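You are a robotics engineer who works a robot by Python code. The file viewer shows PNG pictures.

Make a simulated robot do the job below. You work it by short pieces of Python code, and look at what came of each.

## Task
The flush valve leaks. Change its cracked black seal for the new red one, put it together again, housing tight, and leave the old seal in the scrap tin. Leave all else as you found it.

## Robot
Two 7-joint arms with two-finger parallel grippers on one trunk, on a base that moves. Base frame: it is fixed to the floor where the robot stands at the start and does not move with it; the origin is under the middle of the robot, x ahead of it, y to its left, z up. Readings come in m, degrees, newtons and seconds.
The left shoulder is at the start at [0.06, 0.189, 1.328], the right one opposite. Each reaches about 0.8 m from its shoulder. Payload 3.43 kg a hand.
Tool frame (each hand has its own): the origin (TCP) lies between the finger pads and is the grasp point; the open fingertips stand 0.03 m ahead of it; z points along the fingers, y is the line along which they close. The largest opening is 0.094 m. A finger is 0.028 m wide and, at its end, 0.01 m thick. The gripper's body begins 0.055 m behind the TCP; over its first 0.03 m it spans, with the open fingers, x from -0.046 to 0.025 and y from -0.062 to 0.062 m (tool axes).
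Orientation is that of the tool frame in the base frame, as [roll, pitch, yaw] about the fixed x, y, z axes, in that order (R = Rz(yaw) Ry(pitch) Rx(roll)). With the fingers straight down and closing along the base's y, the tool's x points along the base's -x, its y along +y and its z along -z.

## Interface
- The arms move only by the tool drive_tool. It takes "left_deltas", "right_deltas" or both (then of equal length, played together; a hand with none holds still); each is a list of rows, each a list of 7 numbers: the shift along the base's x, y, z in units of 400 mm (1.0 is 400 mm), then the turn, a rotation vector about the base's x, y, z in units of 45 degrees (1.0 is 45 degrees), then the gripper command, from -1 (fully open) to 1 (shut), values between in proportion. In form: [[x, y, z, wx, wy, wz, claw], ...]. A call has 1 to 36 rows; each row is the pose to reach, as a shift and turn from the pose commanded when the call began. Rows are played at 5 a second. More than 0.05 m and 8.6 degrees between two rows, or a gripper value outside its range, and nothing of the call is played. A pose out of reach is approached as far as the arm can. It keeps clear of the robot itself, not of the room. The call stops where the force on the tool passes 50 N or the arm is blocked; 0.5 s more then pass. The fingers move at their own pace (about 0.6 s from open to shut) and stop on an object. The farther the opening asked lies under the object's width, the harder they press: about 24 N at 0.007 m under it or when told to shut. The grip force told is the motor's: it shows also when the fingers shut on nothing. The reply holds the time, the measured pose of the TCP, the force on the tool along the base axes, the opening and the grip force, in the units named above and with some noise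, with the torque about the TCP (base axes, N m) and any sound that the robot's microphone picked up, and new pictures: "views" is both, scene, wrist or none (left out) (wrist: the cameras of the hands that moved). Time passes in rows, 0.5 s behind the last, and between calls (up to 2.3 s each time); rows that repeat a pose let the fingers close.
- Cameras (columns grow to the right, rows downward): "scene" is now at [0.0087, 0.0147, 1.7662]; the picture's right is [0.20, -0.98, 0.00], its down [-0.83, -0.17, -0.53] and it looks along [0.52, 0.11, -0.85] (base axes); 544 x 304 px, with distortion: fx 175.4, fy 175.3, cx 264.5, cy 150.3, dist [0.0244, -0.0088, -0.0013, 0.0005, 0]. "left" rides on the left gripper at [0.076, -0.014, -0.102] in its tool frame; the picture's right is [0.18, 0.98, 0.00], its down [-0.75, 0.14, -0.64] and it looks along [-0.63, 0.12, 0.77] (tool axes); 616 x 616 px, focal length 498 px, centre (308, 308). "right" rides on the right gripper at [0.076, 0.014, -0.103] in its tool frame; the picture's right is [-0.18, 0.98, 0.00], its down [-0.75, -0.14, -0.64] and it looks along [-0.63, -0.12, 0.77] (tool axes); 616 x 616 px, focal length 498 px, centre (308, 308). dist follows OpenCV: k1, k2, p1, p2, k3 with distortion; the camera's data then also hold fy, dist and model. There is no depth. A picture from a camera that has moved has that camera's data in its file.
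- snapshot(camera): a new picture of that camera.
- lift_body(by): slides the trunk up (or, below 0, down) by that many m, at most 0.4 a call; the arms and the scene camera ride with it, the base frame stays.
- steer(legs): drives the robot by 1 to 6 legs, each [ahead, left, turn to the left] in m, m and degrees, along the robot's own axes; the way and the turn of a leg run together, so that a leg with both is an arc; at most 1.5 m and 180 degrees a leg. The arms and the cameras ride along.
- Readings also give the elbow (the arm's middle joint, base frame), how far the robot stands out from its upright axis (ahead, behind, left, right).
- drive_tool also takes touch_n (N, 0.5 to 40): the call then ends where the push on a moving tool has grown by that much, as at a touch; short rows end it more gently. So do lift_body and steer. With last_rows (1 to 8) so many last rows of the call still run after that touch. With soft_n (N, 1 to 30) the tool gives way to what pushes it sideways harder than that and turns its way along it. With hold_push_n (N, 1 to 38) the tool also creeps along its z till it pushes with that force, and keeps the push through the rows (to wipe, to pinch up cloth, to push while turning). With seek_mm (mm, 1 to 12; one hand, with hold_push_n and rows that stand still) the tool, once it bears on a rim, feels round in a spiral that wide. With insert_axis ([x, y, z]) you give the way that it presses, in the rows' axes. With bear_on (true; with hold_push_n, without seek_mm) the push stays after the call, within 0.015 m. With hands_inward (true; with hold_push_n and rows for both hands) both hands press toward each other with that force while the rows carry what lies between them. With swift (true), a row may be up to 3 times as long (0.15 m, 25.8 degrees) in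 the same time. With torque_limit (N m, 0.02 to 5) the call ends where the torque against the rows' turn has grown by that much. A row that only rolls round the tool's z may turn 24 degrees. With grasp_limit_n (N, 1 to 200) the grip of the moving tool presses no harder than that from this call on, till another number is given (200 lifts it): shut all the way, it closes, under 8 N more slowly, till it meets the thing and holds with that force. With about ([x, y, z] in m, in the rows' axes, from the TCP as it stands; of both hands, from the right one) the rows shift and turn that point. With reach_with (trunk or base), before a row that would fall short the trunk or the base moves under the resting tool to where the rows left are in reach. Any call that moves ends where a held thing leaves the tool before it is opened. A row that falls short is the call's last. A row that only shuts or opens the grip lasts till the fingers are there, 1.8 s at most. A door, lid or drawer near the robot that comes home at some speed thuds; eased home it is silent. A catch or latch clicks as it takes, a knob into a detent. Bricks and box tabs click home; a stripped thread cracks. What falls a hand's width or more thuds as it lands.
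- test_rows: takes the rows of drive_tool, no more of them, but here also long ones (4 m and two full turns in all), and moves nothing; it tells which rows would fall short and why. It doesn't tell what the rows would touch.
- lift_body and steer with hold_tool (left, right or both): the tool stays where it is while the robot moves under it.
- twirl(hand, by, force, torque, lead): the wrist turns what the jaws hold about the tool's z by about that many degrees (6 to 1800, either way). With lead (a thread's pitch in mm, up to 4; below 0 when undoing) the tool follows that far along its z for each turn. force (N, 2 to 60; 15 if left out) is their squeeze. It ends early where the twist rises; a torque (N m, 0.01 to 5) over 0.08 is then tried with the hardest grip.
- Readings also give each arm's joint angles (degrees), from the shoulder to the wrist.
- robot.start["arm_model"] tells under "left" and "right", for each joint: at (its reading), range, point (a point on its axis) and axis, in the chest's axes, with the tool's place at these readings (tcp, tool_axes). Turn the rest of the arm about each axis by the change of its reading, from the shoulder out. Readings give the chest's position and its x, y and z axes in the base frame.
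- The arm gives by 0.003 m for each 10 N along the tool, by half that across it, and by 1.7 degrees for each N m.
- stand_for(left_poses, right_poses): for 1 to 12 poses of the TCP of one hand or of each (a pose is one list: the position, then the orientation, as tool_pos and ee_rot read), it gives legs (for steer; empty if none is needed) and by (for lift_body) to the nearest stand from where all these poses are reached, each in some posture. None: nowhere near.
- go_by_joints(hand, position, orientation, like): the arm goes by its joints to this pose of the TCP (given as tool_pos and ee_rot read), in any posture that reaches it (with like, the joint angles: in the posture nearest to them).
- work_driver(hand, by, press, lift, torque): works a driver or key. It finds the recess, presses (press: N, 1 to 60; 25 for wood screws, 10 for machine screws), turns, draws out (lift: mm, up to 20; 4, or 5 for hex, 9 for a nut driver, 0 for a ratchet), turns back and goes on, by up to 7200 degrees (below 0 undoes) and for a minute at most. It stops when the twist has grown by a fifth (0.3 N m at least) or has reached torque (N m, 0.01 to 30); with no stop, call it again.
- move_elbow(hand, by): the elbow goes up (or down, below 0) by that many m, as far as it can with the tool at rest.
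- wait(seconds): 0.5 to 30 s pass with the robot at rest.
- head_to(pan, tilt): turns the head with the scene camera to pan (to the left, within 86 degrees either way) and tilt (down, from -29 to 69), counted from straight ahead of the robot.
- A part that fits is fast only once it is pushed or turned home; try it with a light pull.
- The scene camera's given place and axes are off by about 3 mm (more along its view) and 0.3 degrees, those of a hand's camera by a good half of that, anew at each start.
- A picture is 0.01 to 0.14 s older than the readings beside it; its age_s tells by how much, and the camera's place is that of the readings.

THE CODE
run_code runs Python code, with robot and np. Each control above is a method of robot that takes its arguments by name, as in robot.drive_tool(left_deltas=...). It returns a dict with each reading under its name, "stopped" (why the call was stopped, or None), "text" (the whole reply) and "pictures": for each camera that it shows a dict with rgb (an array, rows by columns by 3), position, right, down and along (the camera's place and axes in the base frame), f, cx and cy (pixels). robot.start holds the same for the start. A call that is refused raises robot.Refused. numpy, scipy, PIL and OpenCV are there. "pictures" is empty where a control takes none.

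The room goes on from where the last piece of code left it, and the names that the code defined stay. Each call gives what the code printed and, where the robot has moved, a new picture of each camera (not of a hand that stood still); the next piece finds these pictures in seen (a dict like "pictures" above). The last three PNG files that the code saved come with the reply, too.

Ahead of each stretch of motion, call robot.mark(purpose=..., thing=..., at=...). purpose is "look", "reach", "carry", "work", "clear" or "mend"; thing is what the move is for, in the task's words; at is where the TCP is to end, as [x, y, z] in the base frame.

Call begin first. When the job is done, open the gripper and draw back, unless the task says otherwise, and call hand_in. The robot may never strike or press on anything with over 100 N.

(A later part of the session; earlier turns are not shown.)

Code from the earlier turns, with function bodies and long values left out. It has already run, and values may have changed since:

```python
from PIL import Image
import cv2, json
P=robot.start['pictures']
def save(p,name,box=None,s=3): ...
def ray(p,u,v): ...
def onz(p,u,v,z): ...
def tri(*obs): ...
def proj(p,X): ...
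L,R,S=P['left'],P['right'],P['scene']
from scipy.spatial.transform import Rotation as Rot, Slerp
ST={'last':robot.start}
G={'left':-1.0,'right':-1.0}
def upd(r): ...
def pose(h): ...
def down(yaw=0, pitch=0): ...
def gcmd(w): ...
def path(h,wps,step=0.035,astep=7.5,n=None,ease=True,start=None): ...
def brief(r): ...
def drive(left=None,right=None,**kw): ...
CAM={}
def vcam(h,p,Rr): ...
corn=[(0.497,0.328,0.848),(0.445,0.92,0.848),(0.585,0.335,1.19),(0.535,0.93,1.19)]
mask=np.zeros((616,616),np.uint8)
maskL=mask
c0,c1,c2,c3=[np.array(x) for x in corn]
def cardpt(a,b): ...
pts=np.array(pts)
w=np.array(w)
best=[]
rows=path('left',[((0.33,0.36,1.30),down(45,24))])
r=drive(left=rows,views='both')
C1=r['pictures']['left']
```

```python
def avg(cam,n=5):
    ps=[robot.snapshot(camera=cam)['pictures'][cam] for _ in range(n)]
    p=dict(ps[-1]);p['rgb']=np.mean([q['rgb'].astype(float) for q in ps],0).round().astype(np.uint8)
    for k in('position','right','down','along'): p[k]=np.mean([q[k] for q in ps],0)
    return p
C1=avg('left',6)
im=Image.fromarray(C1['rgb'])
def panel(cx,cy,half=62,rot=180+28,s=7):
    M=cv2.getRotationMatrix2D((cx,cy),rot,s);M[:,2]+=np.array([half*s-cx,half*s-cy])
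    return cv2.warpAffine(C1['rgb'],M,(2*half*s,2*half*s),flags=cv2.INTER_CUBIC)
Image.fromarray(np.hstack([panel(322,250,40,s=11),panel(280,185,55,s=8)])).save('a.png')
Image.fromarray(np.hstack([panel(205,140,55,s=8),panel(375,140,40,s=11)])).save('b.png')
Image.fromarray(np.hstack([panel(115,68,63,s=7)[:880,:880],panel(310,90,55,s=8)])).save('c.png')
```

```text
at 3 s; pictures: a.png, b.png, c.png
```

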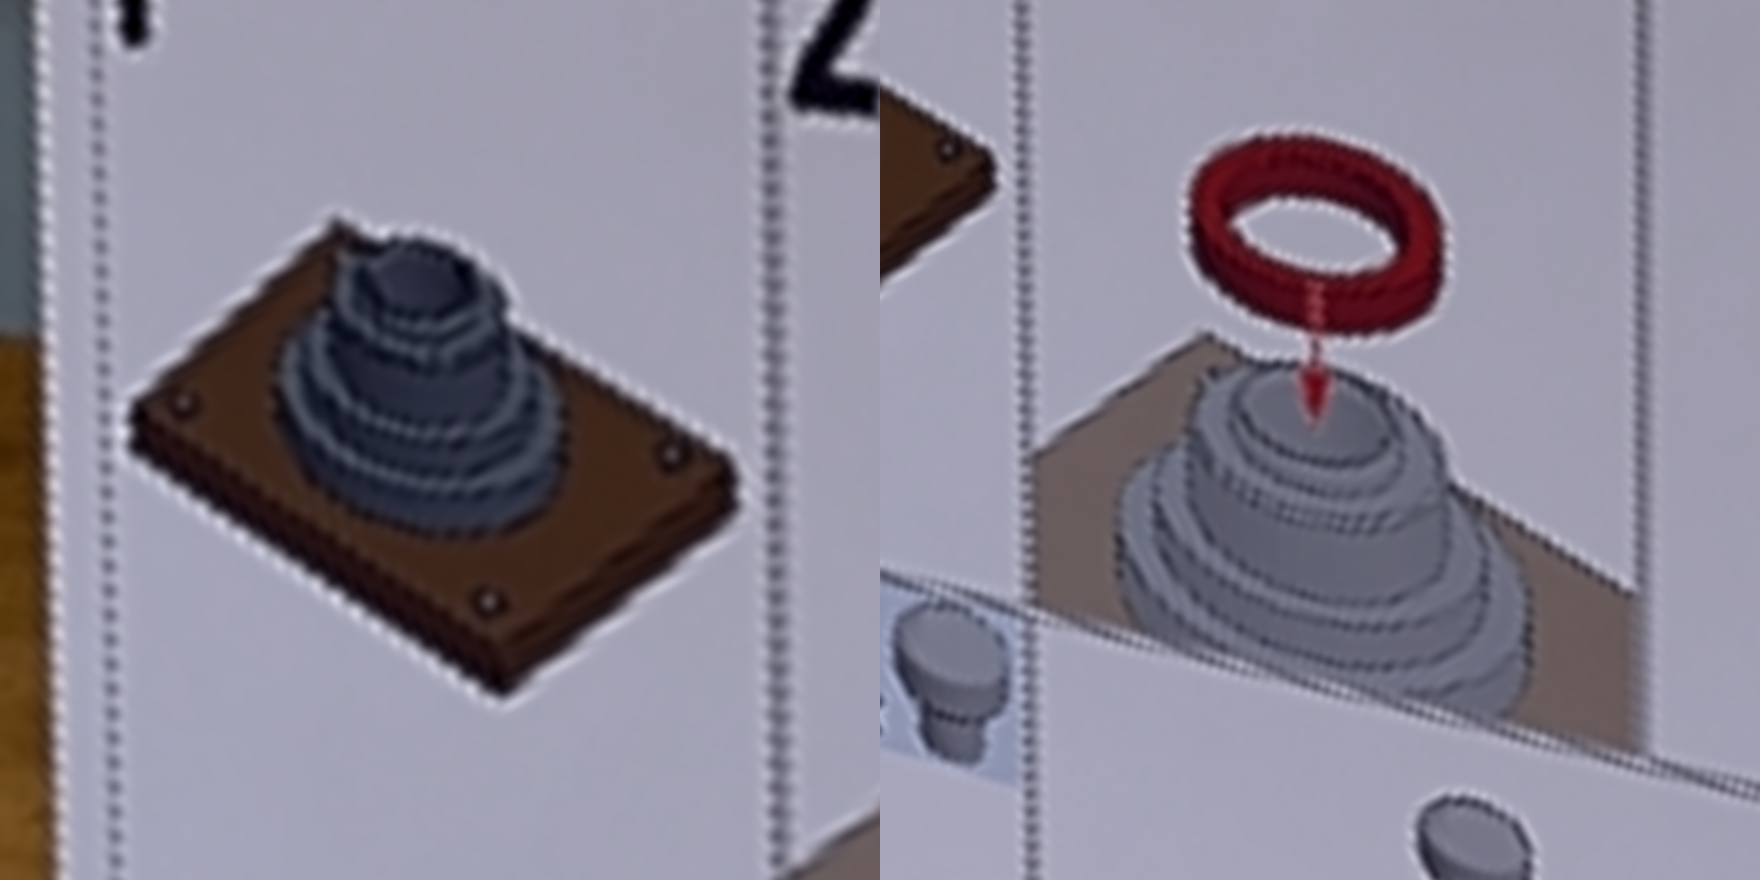

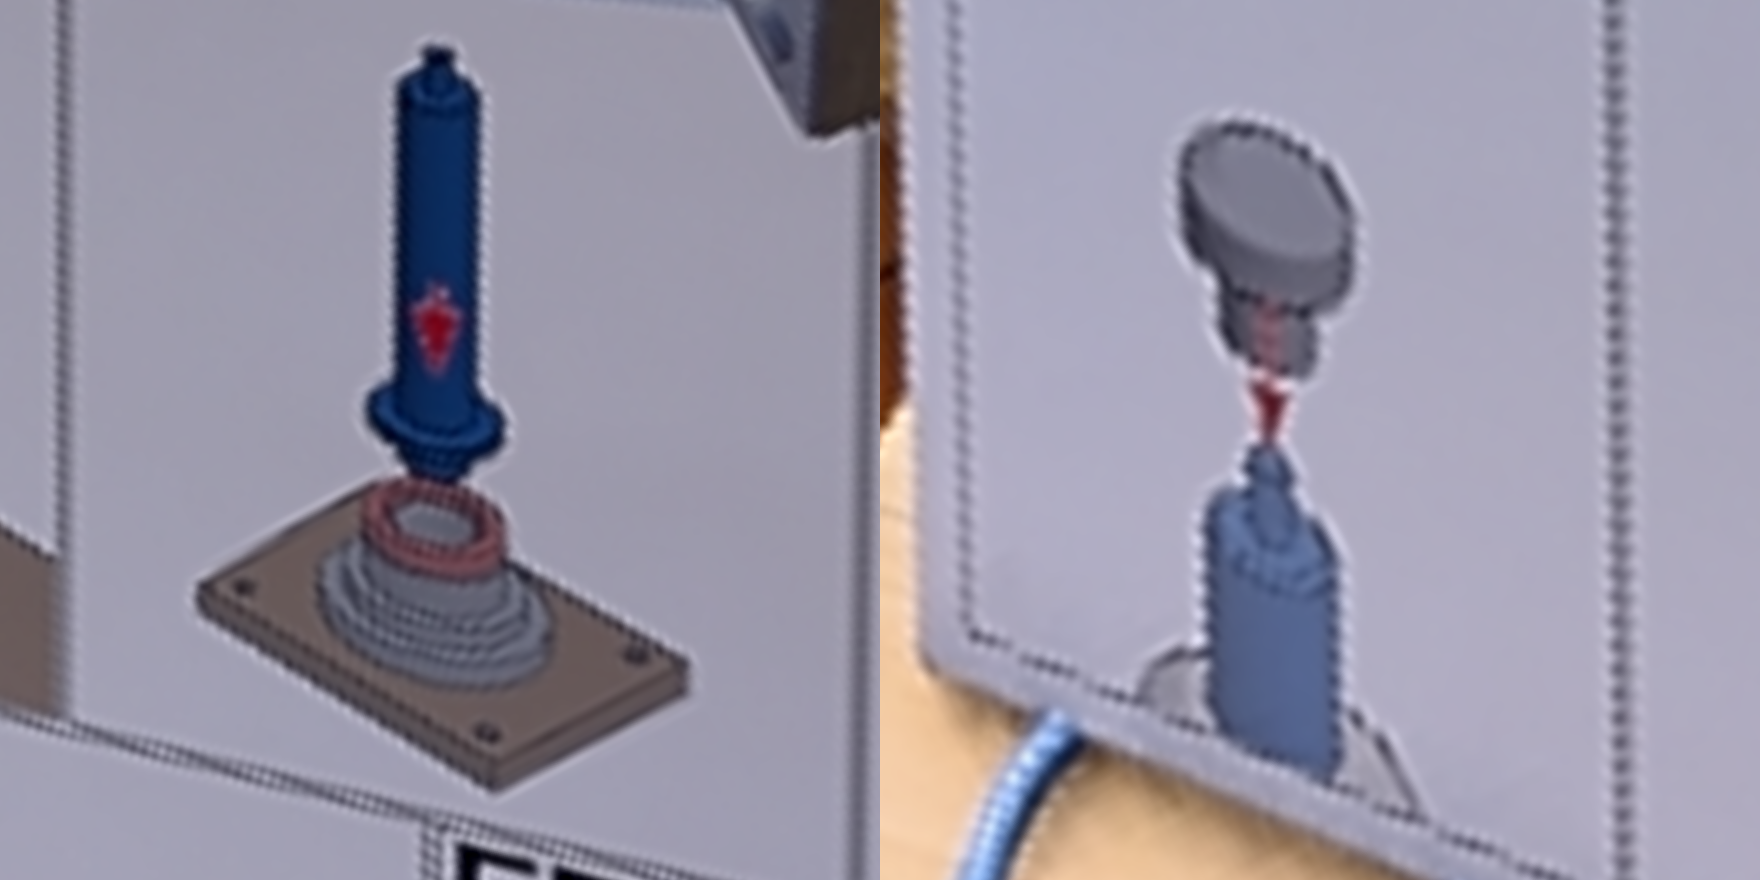

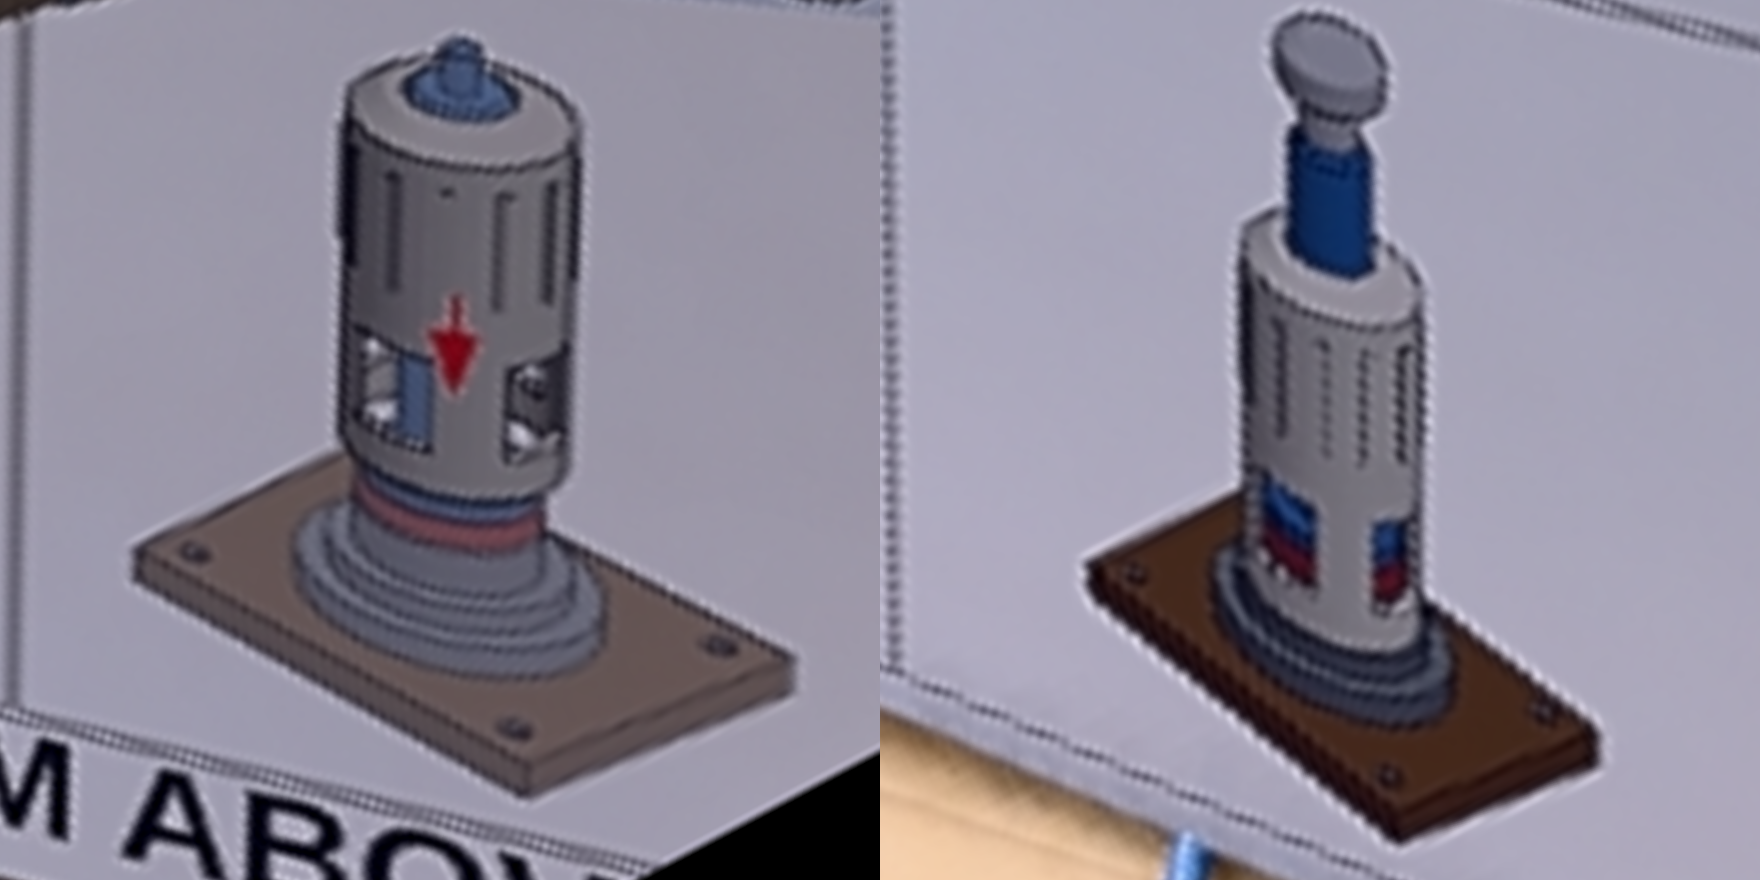

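```python
print(ST['last']['stands out'])
a=onz(L,228.5,168.25,0.8595);b=onz(L,234,234.5,0.8595);print(a,b,np.linalg.norm(a-b))
print('corners',onz(L,239.3,157,0.859),onz(L,244.5,240.5,0.859),onz(R,310+615/4,70+362/4,0.859),onz(R,310+1103/4,70+208/4,0.859))
def overlay(p,circles,name,box=None,s=4,pts=[]):
    im=Image.fromarray(p['rgb']);box=box or (0,0,im.width,im.height)
    im=np.array(im.crop(box).resize((int((box[2]-box[0])*s),int((box[3]-box[1])*s)),Image.BICUBIC))
    for (x,y,z,r_) in circles:
        for t in np.linspace(0,2*np.pi,72,endpoint=False):
            u=proj(p,(x+r_*np.cos(t),y+r_*np.sin(t),z))
            cv2.circle(im,(int(round((u[0]-box[0])*s)),int(round((u[1]-box[1])*s))),1,(0,255,0),-1)
    for X in pts:
        u=proj(p,X);cv2.drawMarker(im,(int(round((u[0]-box[0])*s)),int(round((u[1]-box[1])*s))),(255,0,255),cv2.MARKER_CROSS,10,1)
    if name: Image.fromarray(im).save(name)
    return im
from scipy.optimize import least_squares
def fitc(obs,z=None,xy=None,x0=(0.56,0.12,0.9,0.03)):
    def unpack(v):
        v=list(v);x,y=(xy if xy is not None else (v.pop(0),v.pop(0)));zz=z if z is not None else v.pop(0);return x,y,zz,v[0]
    def f(v):
        x,y,zz,r_=unpack(v)
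        return [np.linalg.norm(onz(p,u,w,zz)[:2]-[x,y])-r_ for p,u,w in obs]
    v0=([] if xy is not None else list(x0[:2]))+([] if z is not None else [x0[2]])+[x0[3]]
    s=least_squares(f,v0);return np.array(unpack(s.x)),float(np.sqrt(np.mean(s.fun**2)))
def O(p,pts,org,s): return [(p,org[0]+u/s,org[1]+v/s) for u,v in pts]
fl=O(L,[(603,660),(640,600),(720,573),(800,590),(860,650),(878,720),(860,775),(825,805)],(0,30),4)+O(R,[(850,352),(910,337),(980,352),(1025,400),(1030,440)],(310,70),4)
f1=fitc(fl);print('flange',f1)
V=f1[0][:2]
print('housing rim',fitc(O(L,[(590,852),(640,846),(700,862),(750,910),(767,965),(750,1015),(690,1043),(535,970)],(0,30),4),xy=V,x0=(0,0,0.98,0.03)))
print('knob',fitc(O(L,[(497,1130),(520,1095),(560,1087),(610,1105),(643,1160),(625,1200),(575,1213),(520,1190)],(0,30),4),xy=V,x0=(0,0,1.05,0.02)))
print('blue top',fitc(O(L,[(543,1040),(565,1017),(600,1012),(640,1030),(662,1070),(655,1095)],(0,30),4),xy=V,x0=(0,0,1.03,0.02)))
print('red',fitc(O(R,[(177,270),(200,200),(270,172),(335,198),(357,255),(330,320),(262,349),(200,325)],(310,70),4)+O(L,[(40,157),(110,185),(160,250),(168,310),(110,358),(50,345)],(0,30),4),x0=(0.47,-0.04,0.87,0.025)))
```

```text
[0.39, 0.23, 0.417, 0.272]
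[0.512  0.1736 0.8595] [0.5957 0.1872 0.8595] 0.08480395750014377
corners [0.4971 0.1841 0.859 ] [0.6022 0.2006 0.859 ] [0.5204 0.0557 0.859 ] [0.5011 0.1818 0.859 ]
flange (array([0.5635, 0.1292, 0.8656, 0.0393]), 0.000551623110697017)
housing rim (array([0.5635, 0.1292, 0.9881, 0.0291]), 0.0005258939466969166)
knob (array([0.5635, 0.1292, 1.0624, 0.0167]), 0.001029645816380376)
blue top (array([0.5635, 0.1292, 1.0318, 0.0136]), 0.0003483347904592833)
red (array([ 0.4704, -0.0373,  0.868 ,  0.0238]), 0.0005468855800559265)
at 3 s; pictures: none, as the robot has not moved
```

```python
S1=avg('scene',6);R0=avg('right',4)
save(S1,'s.png',(225,100,335,190),12)
save(R0,'r.png',(320,335,420,395),10)
AM=robot.start['arm_model']
def fk(h,q):
    m=AM[h];T=np.eye(4);pts=[]
    for i in range(7):
        a=np.array(m['axis'][i]);a=a/np.linalg.norm(a);p=np.array(m['point'][i])
        pts.append(T[:3,:3]@p+T[:3,3])
        Ri=Rot.from_rotvec(a*np.radians(q[i]-m['at'][i])).as_matrix()
        Ti=np.eye(4);Ti[:3,:3]=Ri;Ti[:3,3]=p-Ri@p;T=T@Ti
    return T[:3,:3]@np.array(m['tcp'])+T[:3,3],Rot.from_matrix(T[:3,:3]@np.array(m['tool_axes']).T),pts
def ik(h,p,Rr,stand=(0,0,0,0),q0=None):
    x,y,th,dz=stand;Rb=Rot.from_euler('z',th,degrees=True)
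    pc=Rb.inv().apply(np.array(p)-[x,y,0])-np.array([0.0014,0,1.328+dz]);Rc=Rb.inv()*Rr
    rg=np.array(AM[h]['range']);q0=np.array(AM[h]['at'] if q0 is None else q0,float)
    def f(q):
        a,b,_=fk(h,q);return np.r_[(a-pc)*1000,(b*Rc.inv()).as_rotvec(degrees=True)*3,(q-q0)*0.005]
    s=least_squares(f,np.clip(q0,rg[:,0]+3,rg[:,1]-3),bounds=(rg[:,0]+2,rg[:,1]-2))
    return round(float(np.linalg.norm(s.fun[:6])),1),s.x.round()
def eul(Rr): return [float(x) for x in Rr.as_euler('xyz',degrees=True)]
print(fk('left',ST['last']['left_joint angles'])[0])
```

```text
[ 0.3277  0.358  -0.0263]
at 3 s; pictures: s.png, r.png
```

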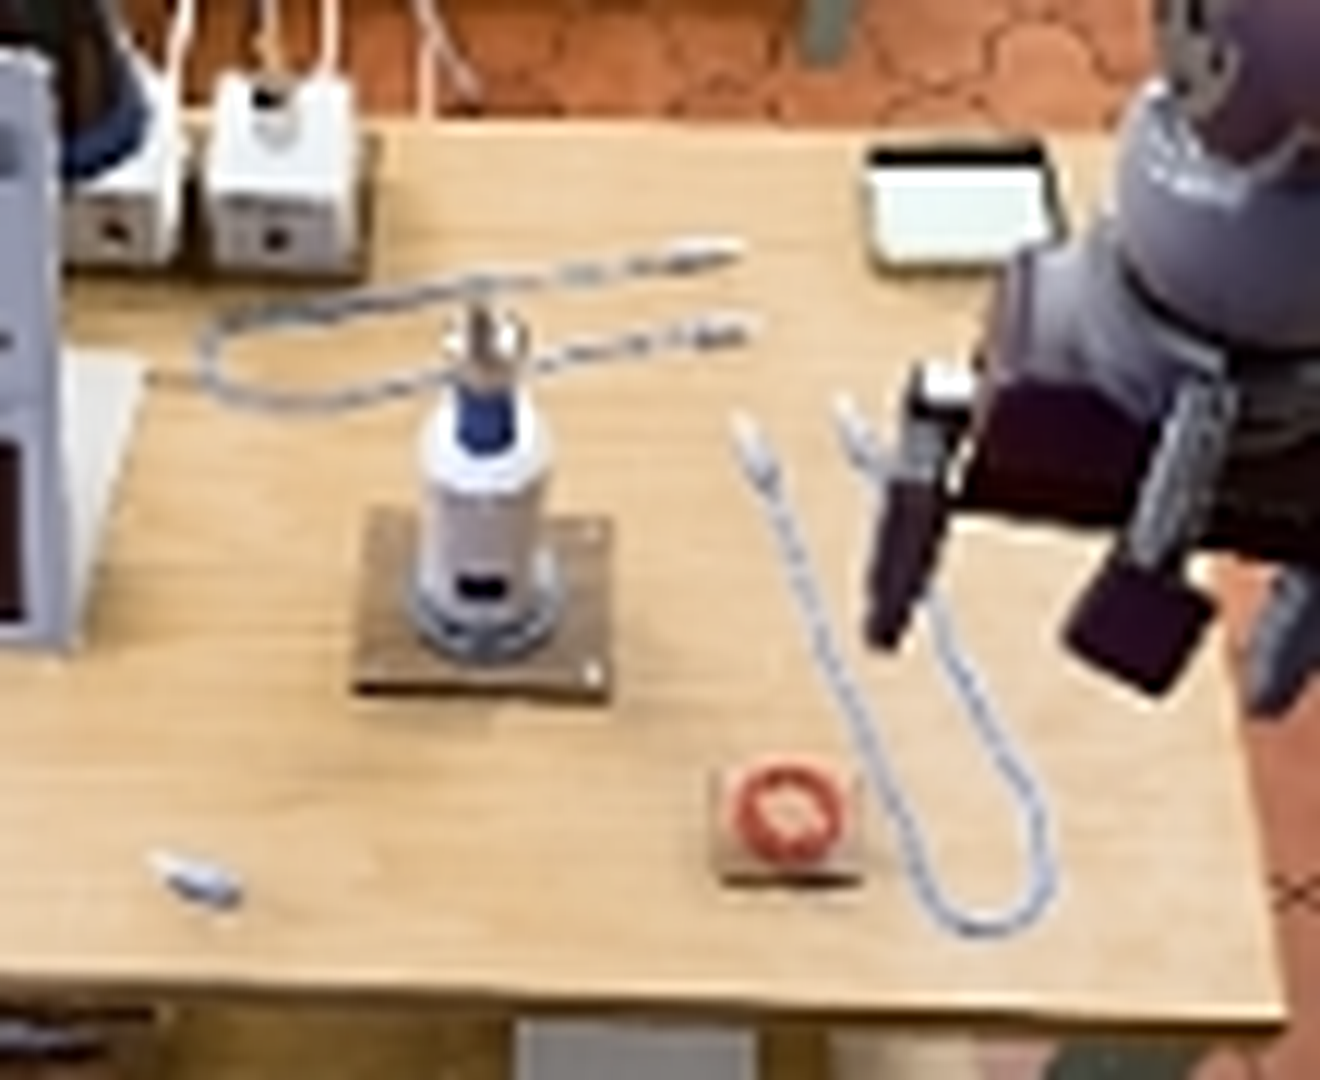

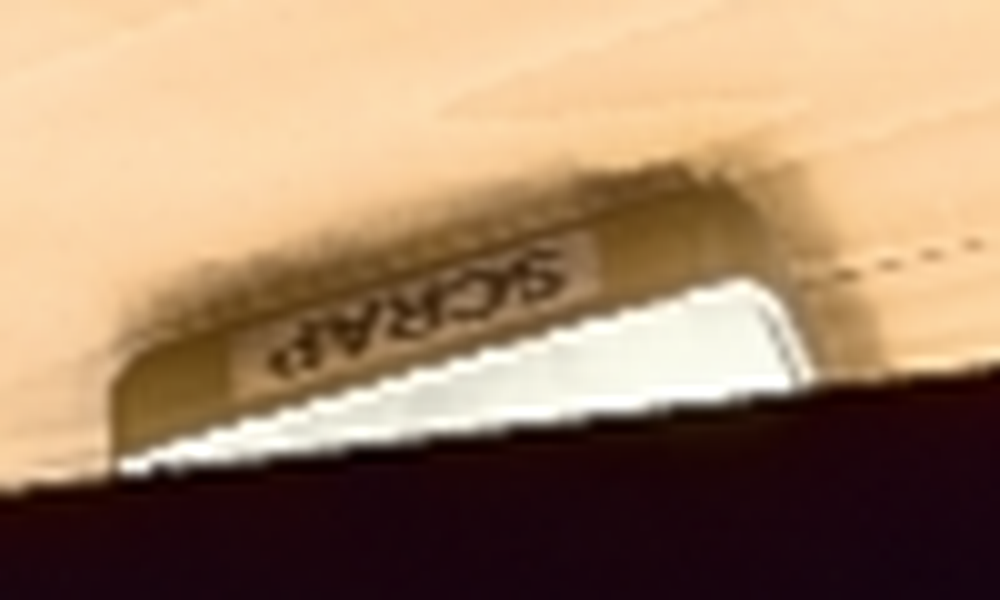

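```python
zb=0.847
print('tin bottom front',onz(R0,320+13,335+35.5,zb),onz(R0,320+71,335+18.5,zb))
for z in(0.865,0.872,0.88): print(z,'rim',onz(R0,320+12,335+46,z),onz(R0,320+75,335+27.5,z),[onz(S1,225+u/12,100+v/12,z)[:2] for u,v in[(866,148),(1045,143),(875,255)]])
print('edge',[onz(S1,225+u/12,100+v/12,zb)[:2] for u,v in[(0,975),(1285,1015)]])
print('plug',[onz(S1,225+u/12,100+v/12,zb)[:2] for u,v in[(150,858),(245,900)]])
V=np.array([0.5635,0.1292]);RED=np.array([0.4704,-0.0373]);TIN=np.array([0.862,-0.085])
for stand in[(0,0,0,-0.1),(0.07,0.03,9.5,-0.1),(0.08,0.06,0,-0.1),(0.09,0.0,9.5,-0.15),(0.09,0.04,9.5,-0.15),(0.09,0.04,9.5,-0.2)]:
    print(stand)
    print(' L knob',ik('left',(*V,1.10),down(0),stand),' L house',ik('left',(*V,0.99),down(0),stand),' L hi',ik('left',(*V,1.21),down(0),stand),'L bench',ik('left',(0.45,0.2,0.87),down(0),stand))
    print(' R seal',ik('right',(*V,0.92),down(20),stand),ik('right',(*V,0.97),down(20),stand),' red',ik('right',(*RED,0.89),down(20),stand))
    print(' R tin',[ik('right',(*TIN,0.90),down(0,p_),stand) for p_ in(30,45,60)])
    print(' R side',[ik('right',(*V,1.008),down(y_,90),stand) for y_ in(40,60,80)])
```

```text
tin bottom front [ 0.8396 -0.1409  0.847 ] [ 0.8185 -0.0481  0.847 ]
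0.865 rim [ 0.8436 -0.1438  0.865 ] [ 0.8202 -0.0445  0.865 ] [array([ 0.9069, -0.0296]), array([ 0.9317, -0.1307]), array([ 0.8268, -0.0436])]
0.872 rim [ 0.8358 -0.1429  0.872 ] [ 0.8128 -0.0448  0.872 ] [array([ 0.8999, -0.0293]), array([ 0.9245, -0.1296]), array([ 0.8204, -0.0431])]
0.88 rim [ 0.8269 -0.1418  0.88  ] [ 0.8043 -0.0453  0.88  ] [array([ 0.892 , -0.0289]), array([ 0.9163, -0.1283]), array([ 0.8131, -0.0426])]
edge [array([0.3235, 0.3047]), array([ 0.4257, -0.2763])]
plug [array([0.3947, 0.2537]), array([0.383 , 0.2036])]
(0, 0, 0, -0.1)
 L knob (8.2, array([ -7.,  52., -12.,  85.,   0.,  53.,   7.]))  L house (0.0, array([-7., 59.,  0., 76.,  0., 45.,  7.]))  L hi (38.3, array([ -7.,  38., -12.,  90.,   0.,  53.,   7.])) L bench (0.0, array([ 2., 57., 15., 95.,  0., 13., -2.]))
 R seal (17.4, array([-32.,  88., -12.,  46.,   0.,  53.,  12.])) (19.6, array([-32.,  80., -12.,  53.,   0.,  53.,  12.]))  red (0.0, array([-20.,  59.,  13.,  85.,  -0.,  24.,   0.]))
 R tin [(104.9, array([ -8., 106., -12.,  20.,  -8.,  20.,  13.])), (86.6, array([ -8., 108., -12.,  20., -21.,  11.,  26.])), (76.2, array([ -9., 111., -12.,  20.,  79.,  -5., -75.]))]
 R side [(0.0, array([-28.,  63.,  28.,  77., -12., -78.,   3.])), (0.0, array([-19.,  69.,  19.,  74., -42., -76.,  12.])), (0.0, array([-14.,  82.,   6.,  63., -69., -78.,  28.]))]
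(0.07, 0.03, 9.5, -0.1)
 L knob (0.0, array([-21.,  43.,  -1.,  86.,   0.,  53.,  12.]))  L house (0.0, array([-21.,  53.,   3.,  85.,   0.,  39.,  12.]))  L hi (31.1, array([-21.,  34., -12.,  96.,   0.,  53.,  12.])) L bench (0.0, array([-14.,  53.,  20., 101.,   0.,   6.,   4.]))
 R seal (0.0, array([-25.,  63.,   6.,  75.,   0.,  36.,  14.])) (0.0, array([-25.,  56.,   6.,  78.,   0.,  40.,  14.]))  red (0.0, array([-10.,  44.,  27., 104.,  -0.,   5.,  -0.]))
 R tin [(20.6, array([  4., 105., -12.,  20.,  -5.,  34.,   9.])), (0.0, array([  3.,  99.,  -7.,  31., -21.,  13.,  25.])), (0.0, array([  3.,  95.,  -3.,  45.,  20., -17., -16.]))]
 R side [(0.0, array([-21.,  48.,  50.,  87., -10., -94.,  -1.])), (0.0, array([ -9.,  54.,  39.,  88., -42., -91.,  -1.])), (0.0, array([ -2.,  64.,  22.,  86., -69., -87.,   7.]))]
(0.08, 0.06, 0, -0.1)
 L knob (0.0, array([-16.,  36.,   2.,  95.,   0.,  47.,  16.]))  L house (0.0, array([-16.,  47.,   7.,  94.,   0.,  33.,  16.]))  L hi (23.9, array([-16.,  29., -12., 103.,   0.,  53.,  16.])) L bench (0.0, array([ -9.,  50.,  22., 109.,  -1.,  -1.,  10.]))
 R seal (0.0, array([-31.,  64.,   5.,  73.,   0.,  37.,  11.])) (0.0, array([-31.,  58.,   5.,  76.,   0.,  41.,  11.]))  red (0.0, array([-16.,  46.,  25., 102.,  -0.,   7.,  -4.]))
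 R tin [(35.1, array([ -4., 105., -12.,  20.,  -3.,  31.,   6.])), (11.4, array([ -4., 108., -12.,  20.,  -9.,  18.,  12.])), (0.0, array([ -5., 106., -11.,  30.,  34.,  -7., -31.]))]
 R side [(0.0, array([-25.,  49.,  48.,  86., -15., -93.,  -1.])), (0.0, array([-14.,  56.,  35.,  87., -46., -89.,   1.])), (0.0, array([ -8.,  67.,  19.,  83., -72., -87.,  10.]))]
(0.09, 0.0, 9.5, -0.15)
 L knob (6.4, array([-18.,  39., -12.,  99.,   0.,  53.,   8.]))  L house (0.0, array([-18.,  43.,   4.,  93.,   0.,  41.,   8.]))  L hi (43.6, array([-18.,  25., -12., 101.,   0.,  53.,   8.])) L bench (0.0, array([ -9.,  42.,  21., 110.,   0.,   7.,  -1.]))
 R seal (0.0, array([-29.,  57.,   6.,  78.,   0.,  40.,  19.])) (0.0, array([-29.,  51.,   4.,  80.,   0.,  45.,  19.]))  red (0.0, array([-16.,  35.,  26., 110.,  -0.,   9.,   6.]))
 R tin [(0.5, array([  1., 100., -12.,  20.,  -7.,  43.,  13.])), (0.0, array([  -0.,   85.,  -11.,   58.,  115.,   -8., -108.])), (0.0, array([ -1.,  80.,   2.,  60.,  23., -23., -16.]))]
 R side [(0.0, array([-28.,  36.,  51.,  93.,  -2., -91.,  -0.])), (0.0, array([-15.,  42.,  43.,  94., -35., -89.,   1.])), (0.0, array([ -7.,  53.,  26.,  93., -64., -86.,   7.]))]
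(0.09, 0.04, 9.5, -0.15)
 L knob (8.2, array([-23.,  39., -12.,  97.,   0.,  53.,  13.]))  L house (0.0, array([-23.,  44.,   3.,  91.,   0.,  42.,  13.]))  L hi (44.8, array([-23.,  26., -12., 100.,   0.,  53.,  13.])) L bench (0.0, array([-16.,  42.,  21., 110.,   0.,   8.,   6.]))
 R seal (0.0, array([-25.,  52.,   8.,  84.,   0.,  36.,  15.])) (0.0, array([-25.,  46.,   7.,  86.,   0.,  41.,  15.]))  red (0.0, array([ -9.,  33.,  28., 113.,  -0.,   7.,  -1.]))
 R tin [(0.0, array([ 4., 92., -9., 31., -4., 36.,  8.])), (0.1, array([   4.,   84.,  -11.,   61.,  107.,   -4., -103.])), (0.0, array([  4.,  78.,   5.,  61.,  13., -24.,  -9.]))]
 R side [(0.0, array([-21.,  32.,  57.,  94.,  -9., -93.,  -1.])), (0.0, array([ -8.,  40.,  45.,  96., -43., -91.,  -1.])), (0.0, array([ -1.,  52.,  26.,  95., -70., -88.,   6.]))]
(0.09, 0.04, 9.5, -0.2)
 L knob (24.1, array([-23.,  33., -12.,  99.,   0.,  53.,  13.]))  L house (0.0, array([-23.,  40.,   1.,  91.,   0.,  49.,  13.]))  L hi (63.0, array([-23.,  21., -12.,  99.,   0.,  53.,  13.])) L bench (0.0, array([-16.,  34.,  18., 114.,   0.,  14.,   6.]))
 R seal (0.0, array([-25.,  46.,   7.,  86.,   0.,  41.,  15.])) (0.0, array([-25.,  41.,   5.,  87.,   0.,  47.,  15.]))  red (0.0, array([ -9.,  25.,  24., 117.,  -0.,  14.,  -1.]))
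 R tin [(0.0, array([ 4., 83., -7., 39., -4., 36.,  8.])), (0.0, array([  4.,  65.,  15.,  48., -32.,   7.,  35.])), (0.0, array([  4.,  69.,   6.,  67.,  14., -22., -10.]))]
 R side [(0.0, array([-21.,  21.,  56., 101.,  -9., -88.,   0.])), (0.0, array([ -8.,  31.,  43., 103., -43., -87.,   2.])), (0.0, array([ -1.,  44.,  25., 101., -70., -86.,  10.]))]
at 3 s; pictures: none, as the robot has not moved
```

```python
TIN=np.array([0.866,-0.087])
for stand in[(0.075,0.02,9.5,0),(0.075,0.02,9.5,-0.04),(0.075,0.04,5,0),(0.075,0.04,5,-0.04),(0.075,0.02,9.5,-0.13)]:
    print(stand)
    print(' L knob',ik('left',(*V,1.10),down(0),stand),' L house',ik('left',(*V,0.99),down(0),stand),' L hi',ik('left',(*V,1.19),down(0),stand),'L bench',ik('left',(0.47,0.24,0.87),down(0),stand))
    print(' R seal',ik('right',(*V,0.92),down(20),stand),ik('right',(*V,0.97),down(20),stand),' red',ik('right',(*RED,0.89),down(20),stand))
    print(' R tin',[ik('right',(*TIN,0.90),down(10,p_),stand) for p_ in(30,45,60)])
    print(' R side',[ik('right',(*V,1.008),down(y_,p_),stand) for y_,p_ in((40,90),(60,90),(60,75),(80,90))])
print(robot.stand_for(left_poses=[[*V,1.19,*eul(down(0))],[*V,0.99,*eul(down(0))]],right_poses=[[*V,0.92,*eul(down(20))],[*TIN,0.90,*eul(down(10,45))]]))
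```

```text
(0.075, 0.02, 9.5, 0)
 L knob (0.0, array([-20.,  51.,   4.,  87.,   0.,  39.,  11.]))  L house (0.0, array([-20.,  65.,   6.,  80.,   0.,  29.,  11.]))  L hi (0.0, array([-20.,  42.,  -0.,  88.,   0.,  50.,  11.])) L bench (0.0, array([-6., 73., 17., 86.,  0.,  5., -4.]))
 R seal (0.0, array([-26.,  80.,   5.,  63.,   0.,  32.,  16.])) (0.0, array([-26.,  71.,   6.,  70.,   0.,  33.,  16.]))  red (0.0, array([-12.,  63.,  27.,  92.,   0.,  -2.,   1.]))
 R tin [(48.8, array([  4., 115., -12.,  20.,   6.,  20.,  -9.])), (31.4, array([  5., 118., -12.,  20.,  24.,   8., -27.])), (25.5, array([  5., 122., -12.,  20., -25., -10.,  22.]))]
 R side [(0.0, array([-23.,  73.,  40.,  74.,  -7., -97.,  -1.])), (0.0, array([-11.,  77.,  32.,  74., -40., -92.,  -2.])), (0.0, array([-11.,  66.,  34.,  83., -39., -77.,  -1.])), (0.0, array([ -4.,  85.,  17.,  71., -67., -87.,   6.]))]
(0.075, 0.02, 9.5, -0.04)
 L knob (0.0, array([-20.,  46.,   2.,  88.,   0.,  43.,  11.]))  L house (0.0, array([-20.,  59.,   5.,  83.,   0.,  32.,  11.]))  L hi (5.1, array([-20.,  43., -12.,  94.,   0.,  53.,  11.])) L bench (0.0, array([-6., 65., 18., 91.,  0.,  6., -4.]))
 R seal (0.0, array([-26.,  73.,   6.,  69.,   0.,  33.,  16.])) (0.0, array([-26.,  65.,   6.,  74.,   0.,  35.,  16.]))  red (0.0, array([-12.,  55.,  27.,  97.,  -9.,   0.,  11.]))
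 R tin [(35.5, array([  4., 111., -12.,  20.,   5.,  25.,  -8.])), (14.8, array([  5., 114., -12.,  20.,  16.,  12., -20.])), (5.5, array([  5., 119., -12.,  20., -40.,  -7.,  36.]))]
 R side [(0.0, array([-23.,  63.,  45.,  79.,  -7., -96.,  -1.])), (0.0, array([-11.,  67.,  36.,  80., -40., -92.,  -2.])), (0.0, array([-11.,  57.,  36.,  88., -39., -76.,  -1.])), (0.0, array([ -4.,  76.,  20.,  77., -67., -88.,   6.]))]
(0.075, 0.04, 5, 0)
 L knob (0.0, array([-18.,  49.,   5.,  90.,   0.,  37.,  13.]))  L house (0.0, array([-18.,  63.,   7.,  83.,   0.,  27.,  13.]))  L hi (0.0, array([-18.,  40.,   1.,  91.,   0.,  48.,  13.])) L bench (0.0, array([-4., 72., 18., 89.,  1.,  2., -2.]))
 R seal (0.0, array([-28.,  81.,   4.,  62.,   0.,  33.,  13.])) (0.0, array([-28.,  72.,   5.,  69.,   0.,  34.,  13.]))  red (0.0, array([-13.,  64.,  26.,  90., -11.,   0.,   9.]))
 R tin [(59.3, array([  1., 115., -12.,  20.,   7.,  19., -12.])), (42.5, array([   2.,  118.,  -12.,   20., -151.,   -7.,  146.])), (36.7, array([  2., 121., -12.,  20., -31.,  -9.,  27.]))]
 R side [(0.0, array([-24.,  73.,  39.,  73., -11., -96.,  -1.])), (0.0, array([-12.,  78.,  30.,  73., -43., -91.,  -1.])), (0.0, array([-13.,  67.,  31.,  82., -42., -76.,  -1.])), (0.0, array([ -6.,  87.,  15.,  69., -70., -87.,   8.]))]
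(0.075, 0.04, 5, -0.04)
 L knob (0.0, array([-18.,  44.,   3.,  91.,   0.,  42.,  13.]))  L house (0.0, array([-18.,  58.,   7.,  86.,   0.,  30.,  13.]))  L hi (2.1, array([-18.,  42., -12.,  97.,   0.,  53.,  13.])) L bench (0.0, array([-4., 64., 20., 94.,  1.,  3., -2.]))
 R seal (0.0, array([-28.,  74.,   5.,  67.,   0.,  34.,  13.])) (0.0, array([-28.,  66.,   6.,  73.,   0.,  36.,  13.]))  red (0.0, array([-13.,  61.,  17., 102., -11.,   0.,   9.]))
 R tin [(45.8, array([  1., 111., -12.,  20.,   6.,  24., -11.])), (26.0, array([   2.,  114.,  -12.,   20., -159.,  -12.,  155.])), (17.1, array([  2., 118., -12.,  20., -46.,  -8.,  42.]))]
 R side [(0.0, array([-24.,  63.,  44.,  79., -11., -96.,  -1.])), (0.0, array([-12.,  69.,  34.,  79., -43., -91.,  -1.])), (0.0, array([-13.,  59.,  33.,  88., -42., -75.,   0.])), (0.0, array([ -6.,  78.,  18.,  76., -70., -87.,   8.]))]
(0.075, 0.02, 9.5, -0.13)
 L knob (5.1, array([-20.,  43., -12.,  94.,   0.,  53.,  11.]))  L house (0.0, array([-20.,  48.,   3.,  88.,   0.,  41.,  11.]))  L hi (33.0, array([-20.,  32., -12.,  98.,   0.,  53.,  11.])) L bench (0.0, array([ -6.,  49.,  17., 102.,   0.,  11.,  -4.]))
 R seal (0.0, array([-26.,  59.,   6.,  77.,   0.,  38.,  16.])) (0.0, array([-26.,  53.,   5.,  79.,   0.,  43.,  16.]))  red (0.0, array([-12.,  39.,  26., 108.,  -0.,   8.,   1.]))
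 R tin [(14.9, array([  5., 102., -12.,  20.,   4.,  38.,  -7.])), (0.0, array([   5.,   93.,  -10.,   44., -157.,  -10.,  153.])), (0.0, array([  5.,  87.,   1.,  50., -16., -18.,  13.]))]
 R side [(0.0, array([-23.,  41.,  51.,  91.,  -7., -92.,  -0.])), (0.0, array([-11.,  47.,  41.,  91., -40., -89.,   0.])), (0.0, array([-11.,  39.,  36., 100., -40., -71.,   3.])), (0.0, array([ -4.,  58.,  24.,  90., -67., -87.,   8.]))]
{'stopped': None, 'text': 'legs: [[0.225, 0.075, 0.0]]\nby: -0.1', 'legs': [[0.225, 0.075, 0.0]], 'by': -0.1, 'pictures': {}}
at 3 s; pictures: scene
```

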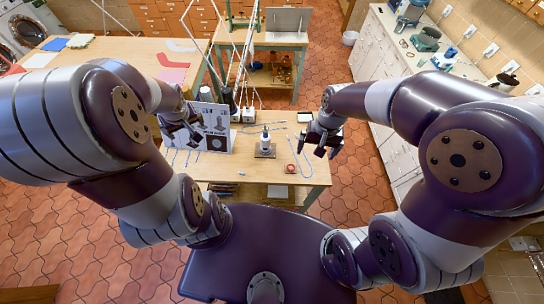

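```python
robot.mark(purpose='reach',thing='flush valve',at=[0.423,-0.008,1.286])
r=upd(robot.steer(legs=[[0.076,0.014,9.5]]));brief(r);print(r['robot x, y, heading'],r['stands out'],r['chest position'])
R1=avg('right',4);S2=avg('scene',4)
overlay(R1,[(*V,0.8656,0.0393),(*V,0.988,0.029),(*V,1.062,0.017),(*RED,0.868,0.0238)],'r.png',(200,0,616,400),3)
```

```text
t 4.3 stopped: None
  left [0.3418, 0.4295, 1.2983] [-179.9, 23.9, -125.2] F [-0.5, 0.9, 0.1] T [0.01, -0.03, 0.02] gap 0.0938 gf 0.1 q [28.1, -6.9, 6.2, 133.2, -15.9, 25.3, 30.1]
  right [0.4267, -0.0065, 1.2857] [-179.9, -0.2, -170.5] F [-1.2, -0.6, 0.7] T [0.01, -0.01, 0.01] gap 0.0941 gf 0.1 q [-20.3, 2.8, 6.2, 120.8, 0.0, 50.2, 20.3]
[0.0768, 0.0198, 9.7] [0.391, 0.258, 0.418, 0.272] [0.0793, 0.0218, 1.3276]
at 4 s; pictures: scene, right, left, r.png
```

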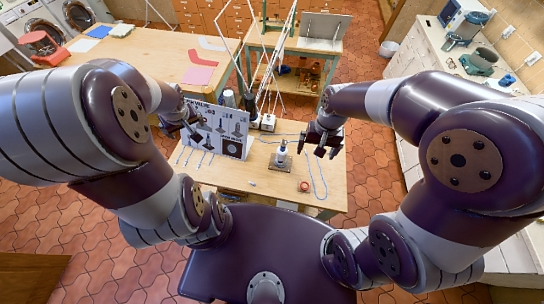

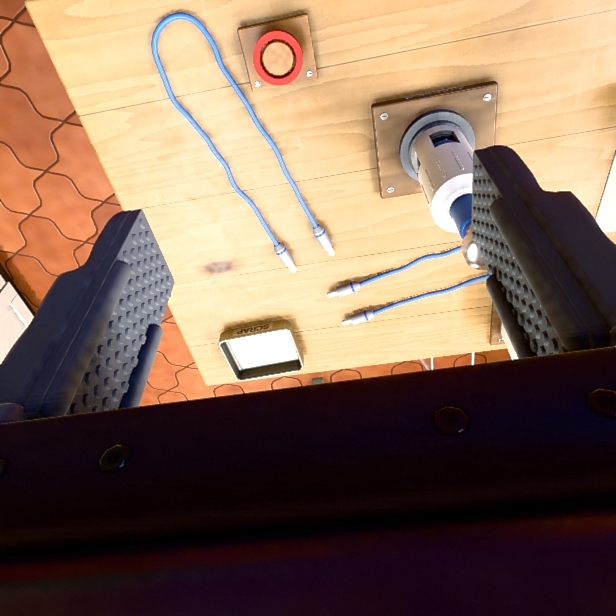

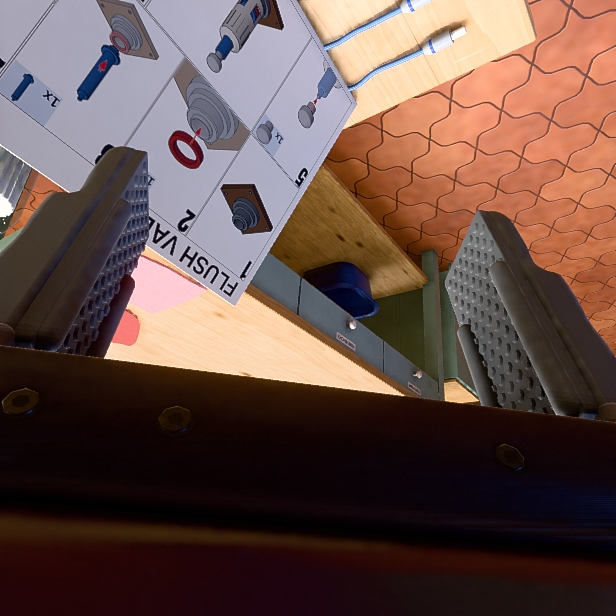

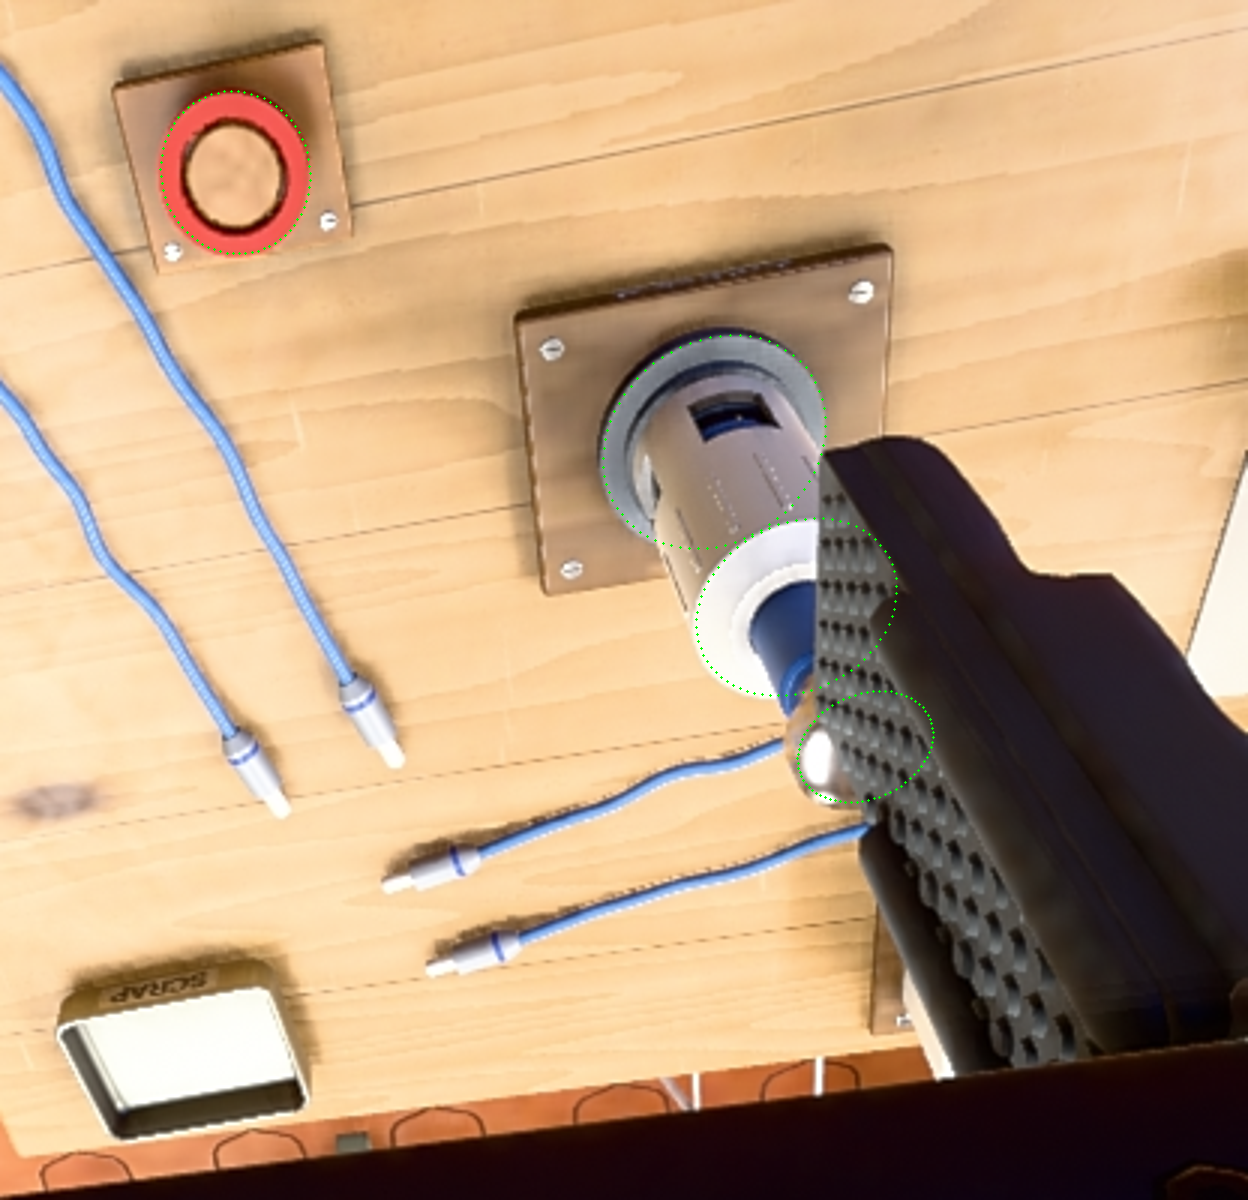

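```python
YR=36.;dR=np.array([np.cos(np.radians(YR)),np.sin(np.radians(YR)),0])
preR=np.array([*V,1.013])-dR*0.085
preL=np.array([*V,1.135])
rr=path('right',[((0.445,0.03,1.17),down(33,28),gcmd(0.08)),(preR,down(YR,90),gcmd(0.06))],n=17)
rl=path('left',[((0.50,0.20,1.21),down(15,5),gcmd(0.075)),(preL,down(0,0),gcmd(0.06))],n=17)
print(robot.test_rows(left_deltas=rl,right_deltas=rr)['text'])
def simq(h,rows,stand):
    p0,R0=pose(h);q=ST['last'][h+'_joint angles']
    for r_ in rows:
        e,q=ik(h,p0+np.array(r_[:3])*0.4,Rot.from_rotvec(np.array(r_[3:6])*45,degrees=True)*R0,stand,q);print(e,q)
STD=(0.078,0.0215,9.7,0)
simq('right',rr,STD)
print(max(np.linalg.norm(np.diff(np.array([[0]*7]+rr)[:,3:6],axis=0),axis=1))*45)
```

```text
every row is in reach
0.0 [-21.   3.   7. 122.  -0.  48.  20.]
0.0 [-21.   2.   9. 124.  -1.  40.  18.]
0.0 [-23.   2.  12. 127.  -2.  30.  17.]
0.0 [-23.   2.  15. 129.  -5.  18.  15.]
0.0 [-24.   2.  21. 130. -12.   7.  19.]
0.0 [-24.   8.  19. 135.   9.  -7.  -5.]
0.0 [-25.  10.  24. 135.   2. -20.  -0.]
0.0 [-25.  13.  30. 134.   1. -34.   0.]
0.0 [-25.  17.  36. 132.   1. -48.   1.]
0.0 [-25.  22.  42. 127.   0. -62.   1.]
0.0 [-25.  28.  47. 121.   0. -74.   1.]
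0.0 [-25.  35.  52. 114.   0. -84.   1.]
0.0 [-26.  42.  55. 106.   0. -93.   0.]
0.0 [ -26.   50.   57.   98.   -0. -101.    0.]
0.0 [ -26.   58.   57.   89.   -0. -107.    0.]
0.0 [ -26.   65.   56.   82.   -1. -110.   -0.]
0.0 [ -26.   67.   55.   79.   -1. -111.   -0.]
6.646768081746338
at 4 s; pictures: scene
```

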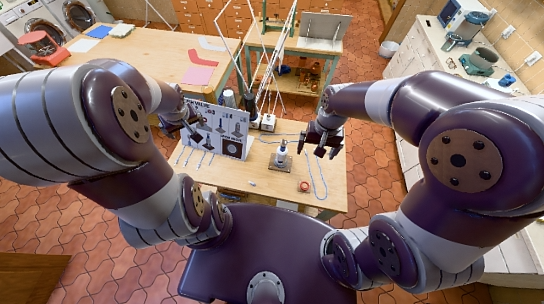

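```python
robot.mark(purpose='reach',thing='flush valve knob and blue plunger',at=[float(x) for x in preL])
r=drive(left=rl,right=rr)
R2=avg('right',4);L2=avg('left',4)
cs=[(*V,0.988,0.029),(*V,1.062,0.017),(*V,1.032,0.0136)]
overlay(R2,cs,'r.png',(100,0,520,420),3);overlay(L2,cs+[(*V,0.8656,0.0393)],'l.png',(100,0,520,420),3)
```

```text
t 9.7 stopped: None
  left [0.5631, 0.1301, 1.1354] [-180.0, 0.1, 179.9] F [-0.1, -0.9, -0.9] T [0.01, 0.0, -0.02] gap 0.0599 gf 0.0 q [-20.4, 44.7, 5.7, 87.4, 0.1, 41.9, 10.6]
  right [0.4929, 0.0775, 1.0127] [-94.7, 89.8, -58.7] F [-1.1, 0.9, 0.1] T [0.01, 0.0, -0.01] gap 0.06 gf 0.2 q [-25.9, 53.4, 83.1, 54.3, -0.6, -100.9, -0.4]
  > left joints allow a turn about the tool's z of: [180.0, -160.0]
  > right joints allow a turn about the tool's z of: [170.0, -170.0]
at 10 s; pictures: scene, right, left, r.png, l.png
```

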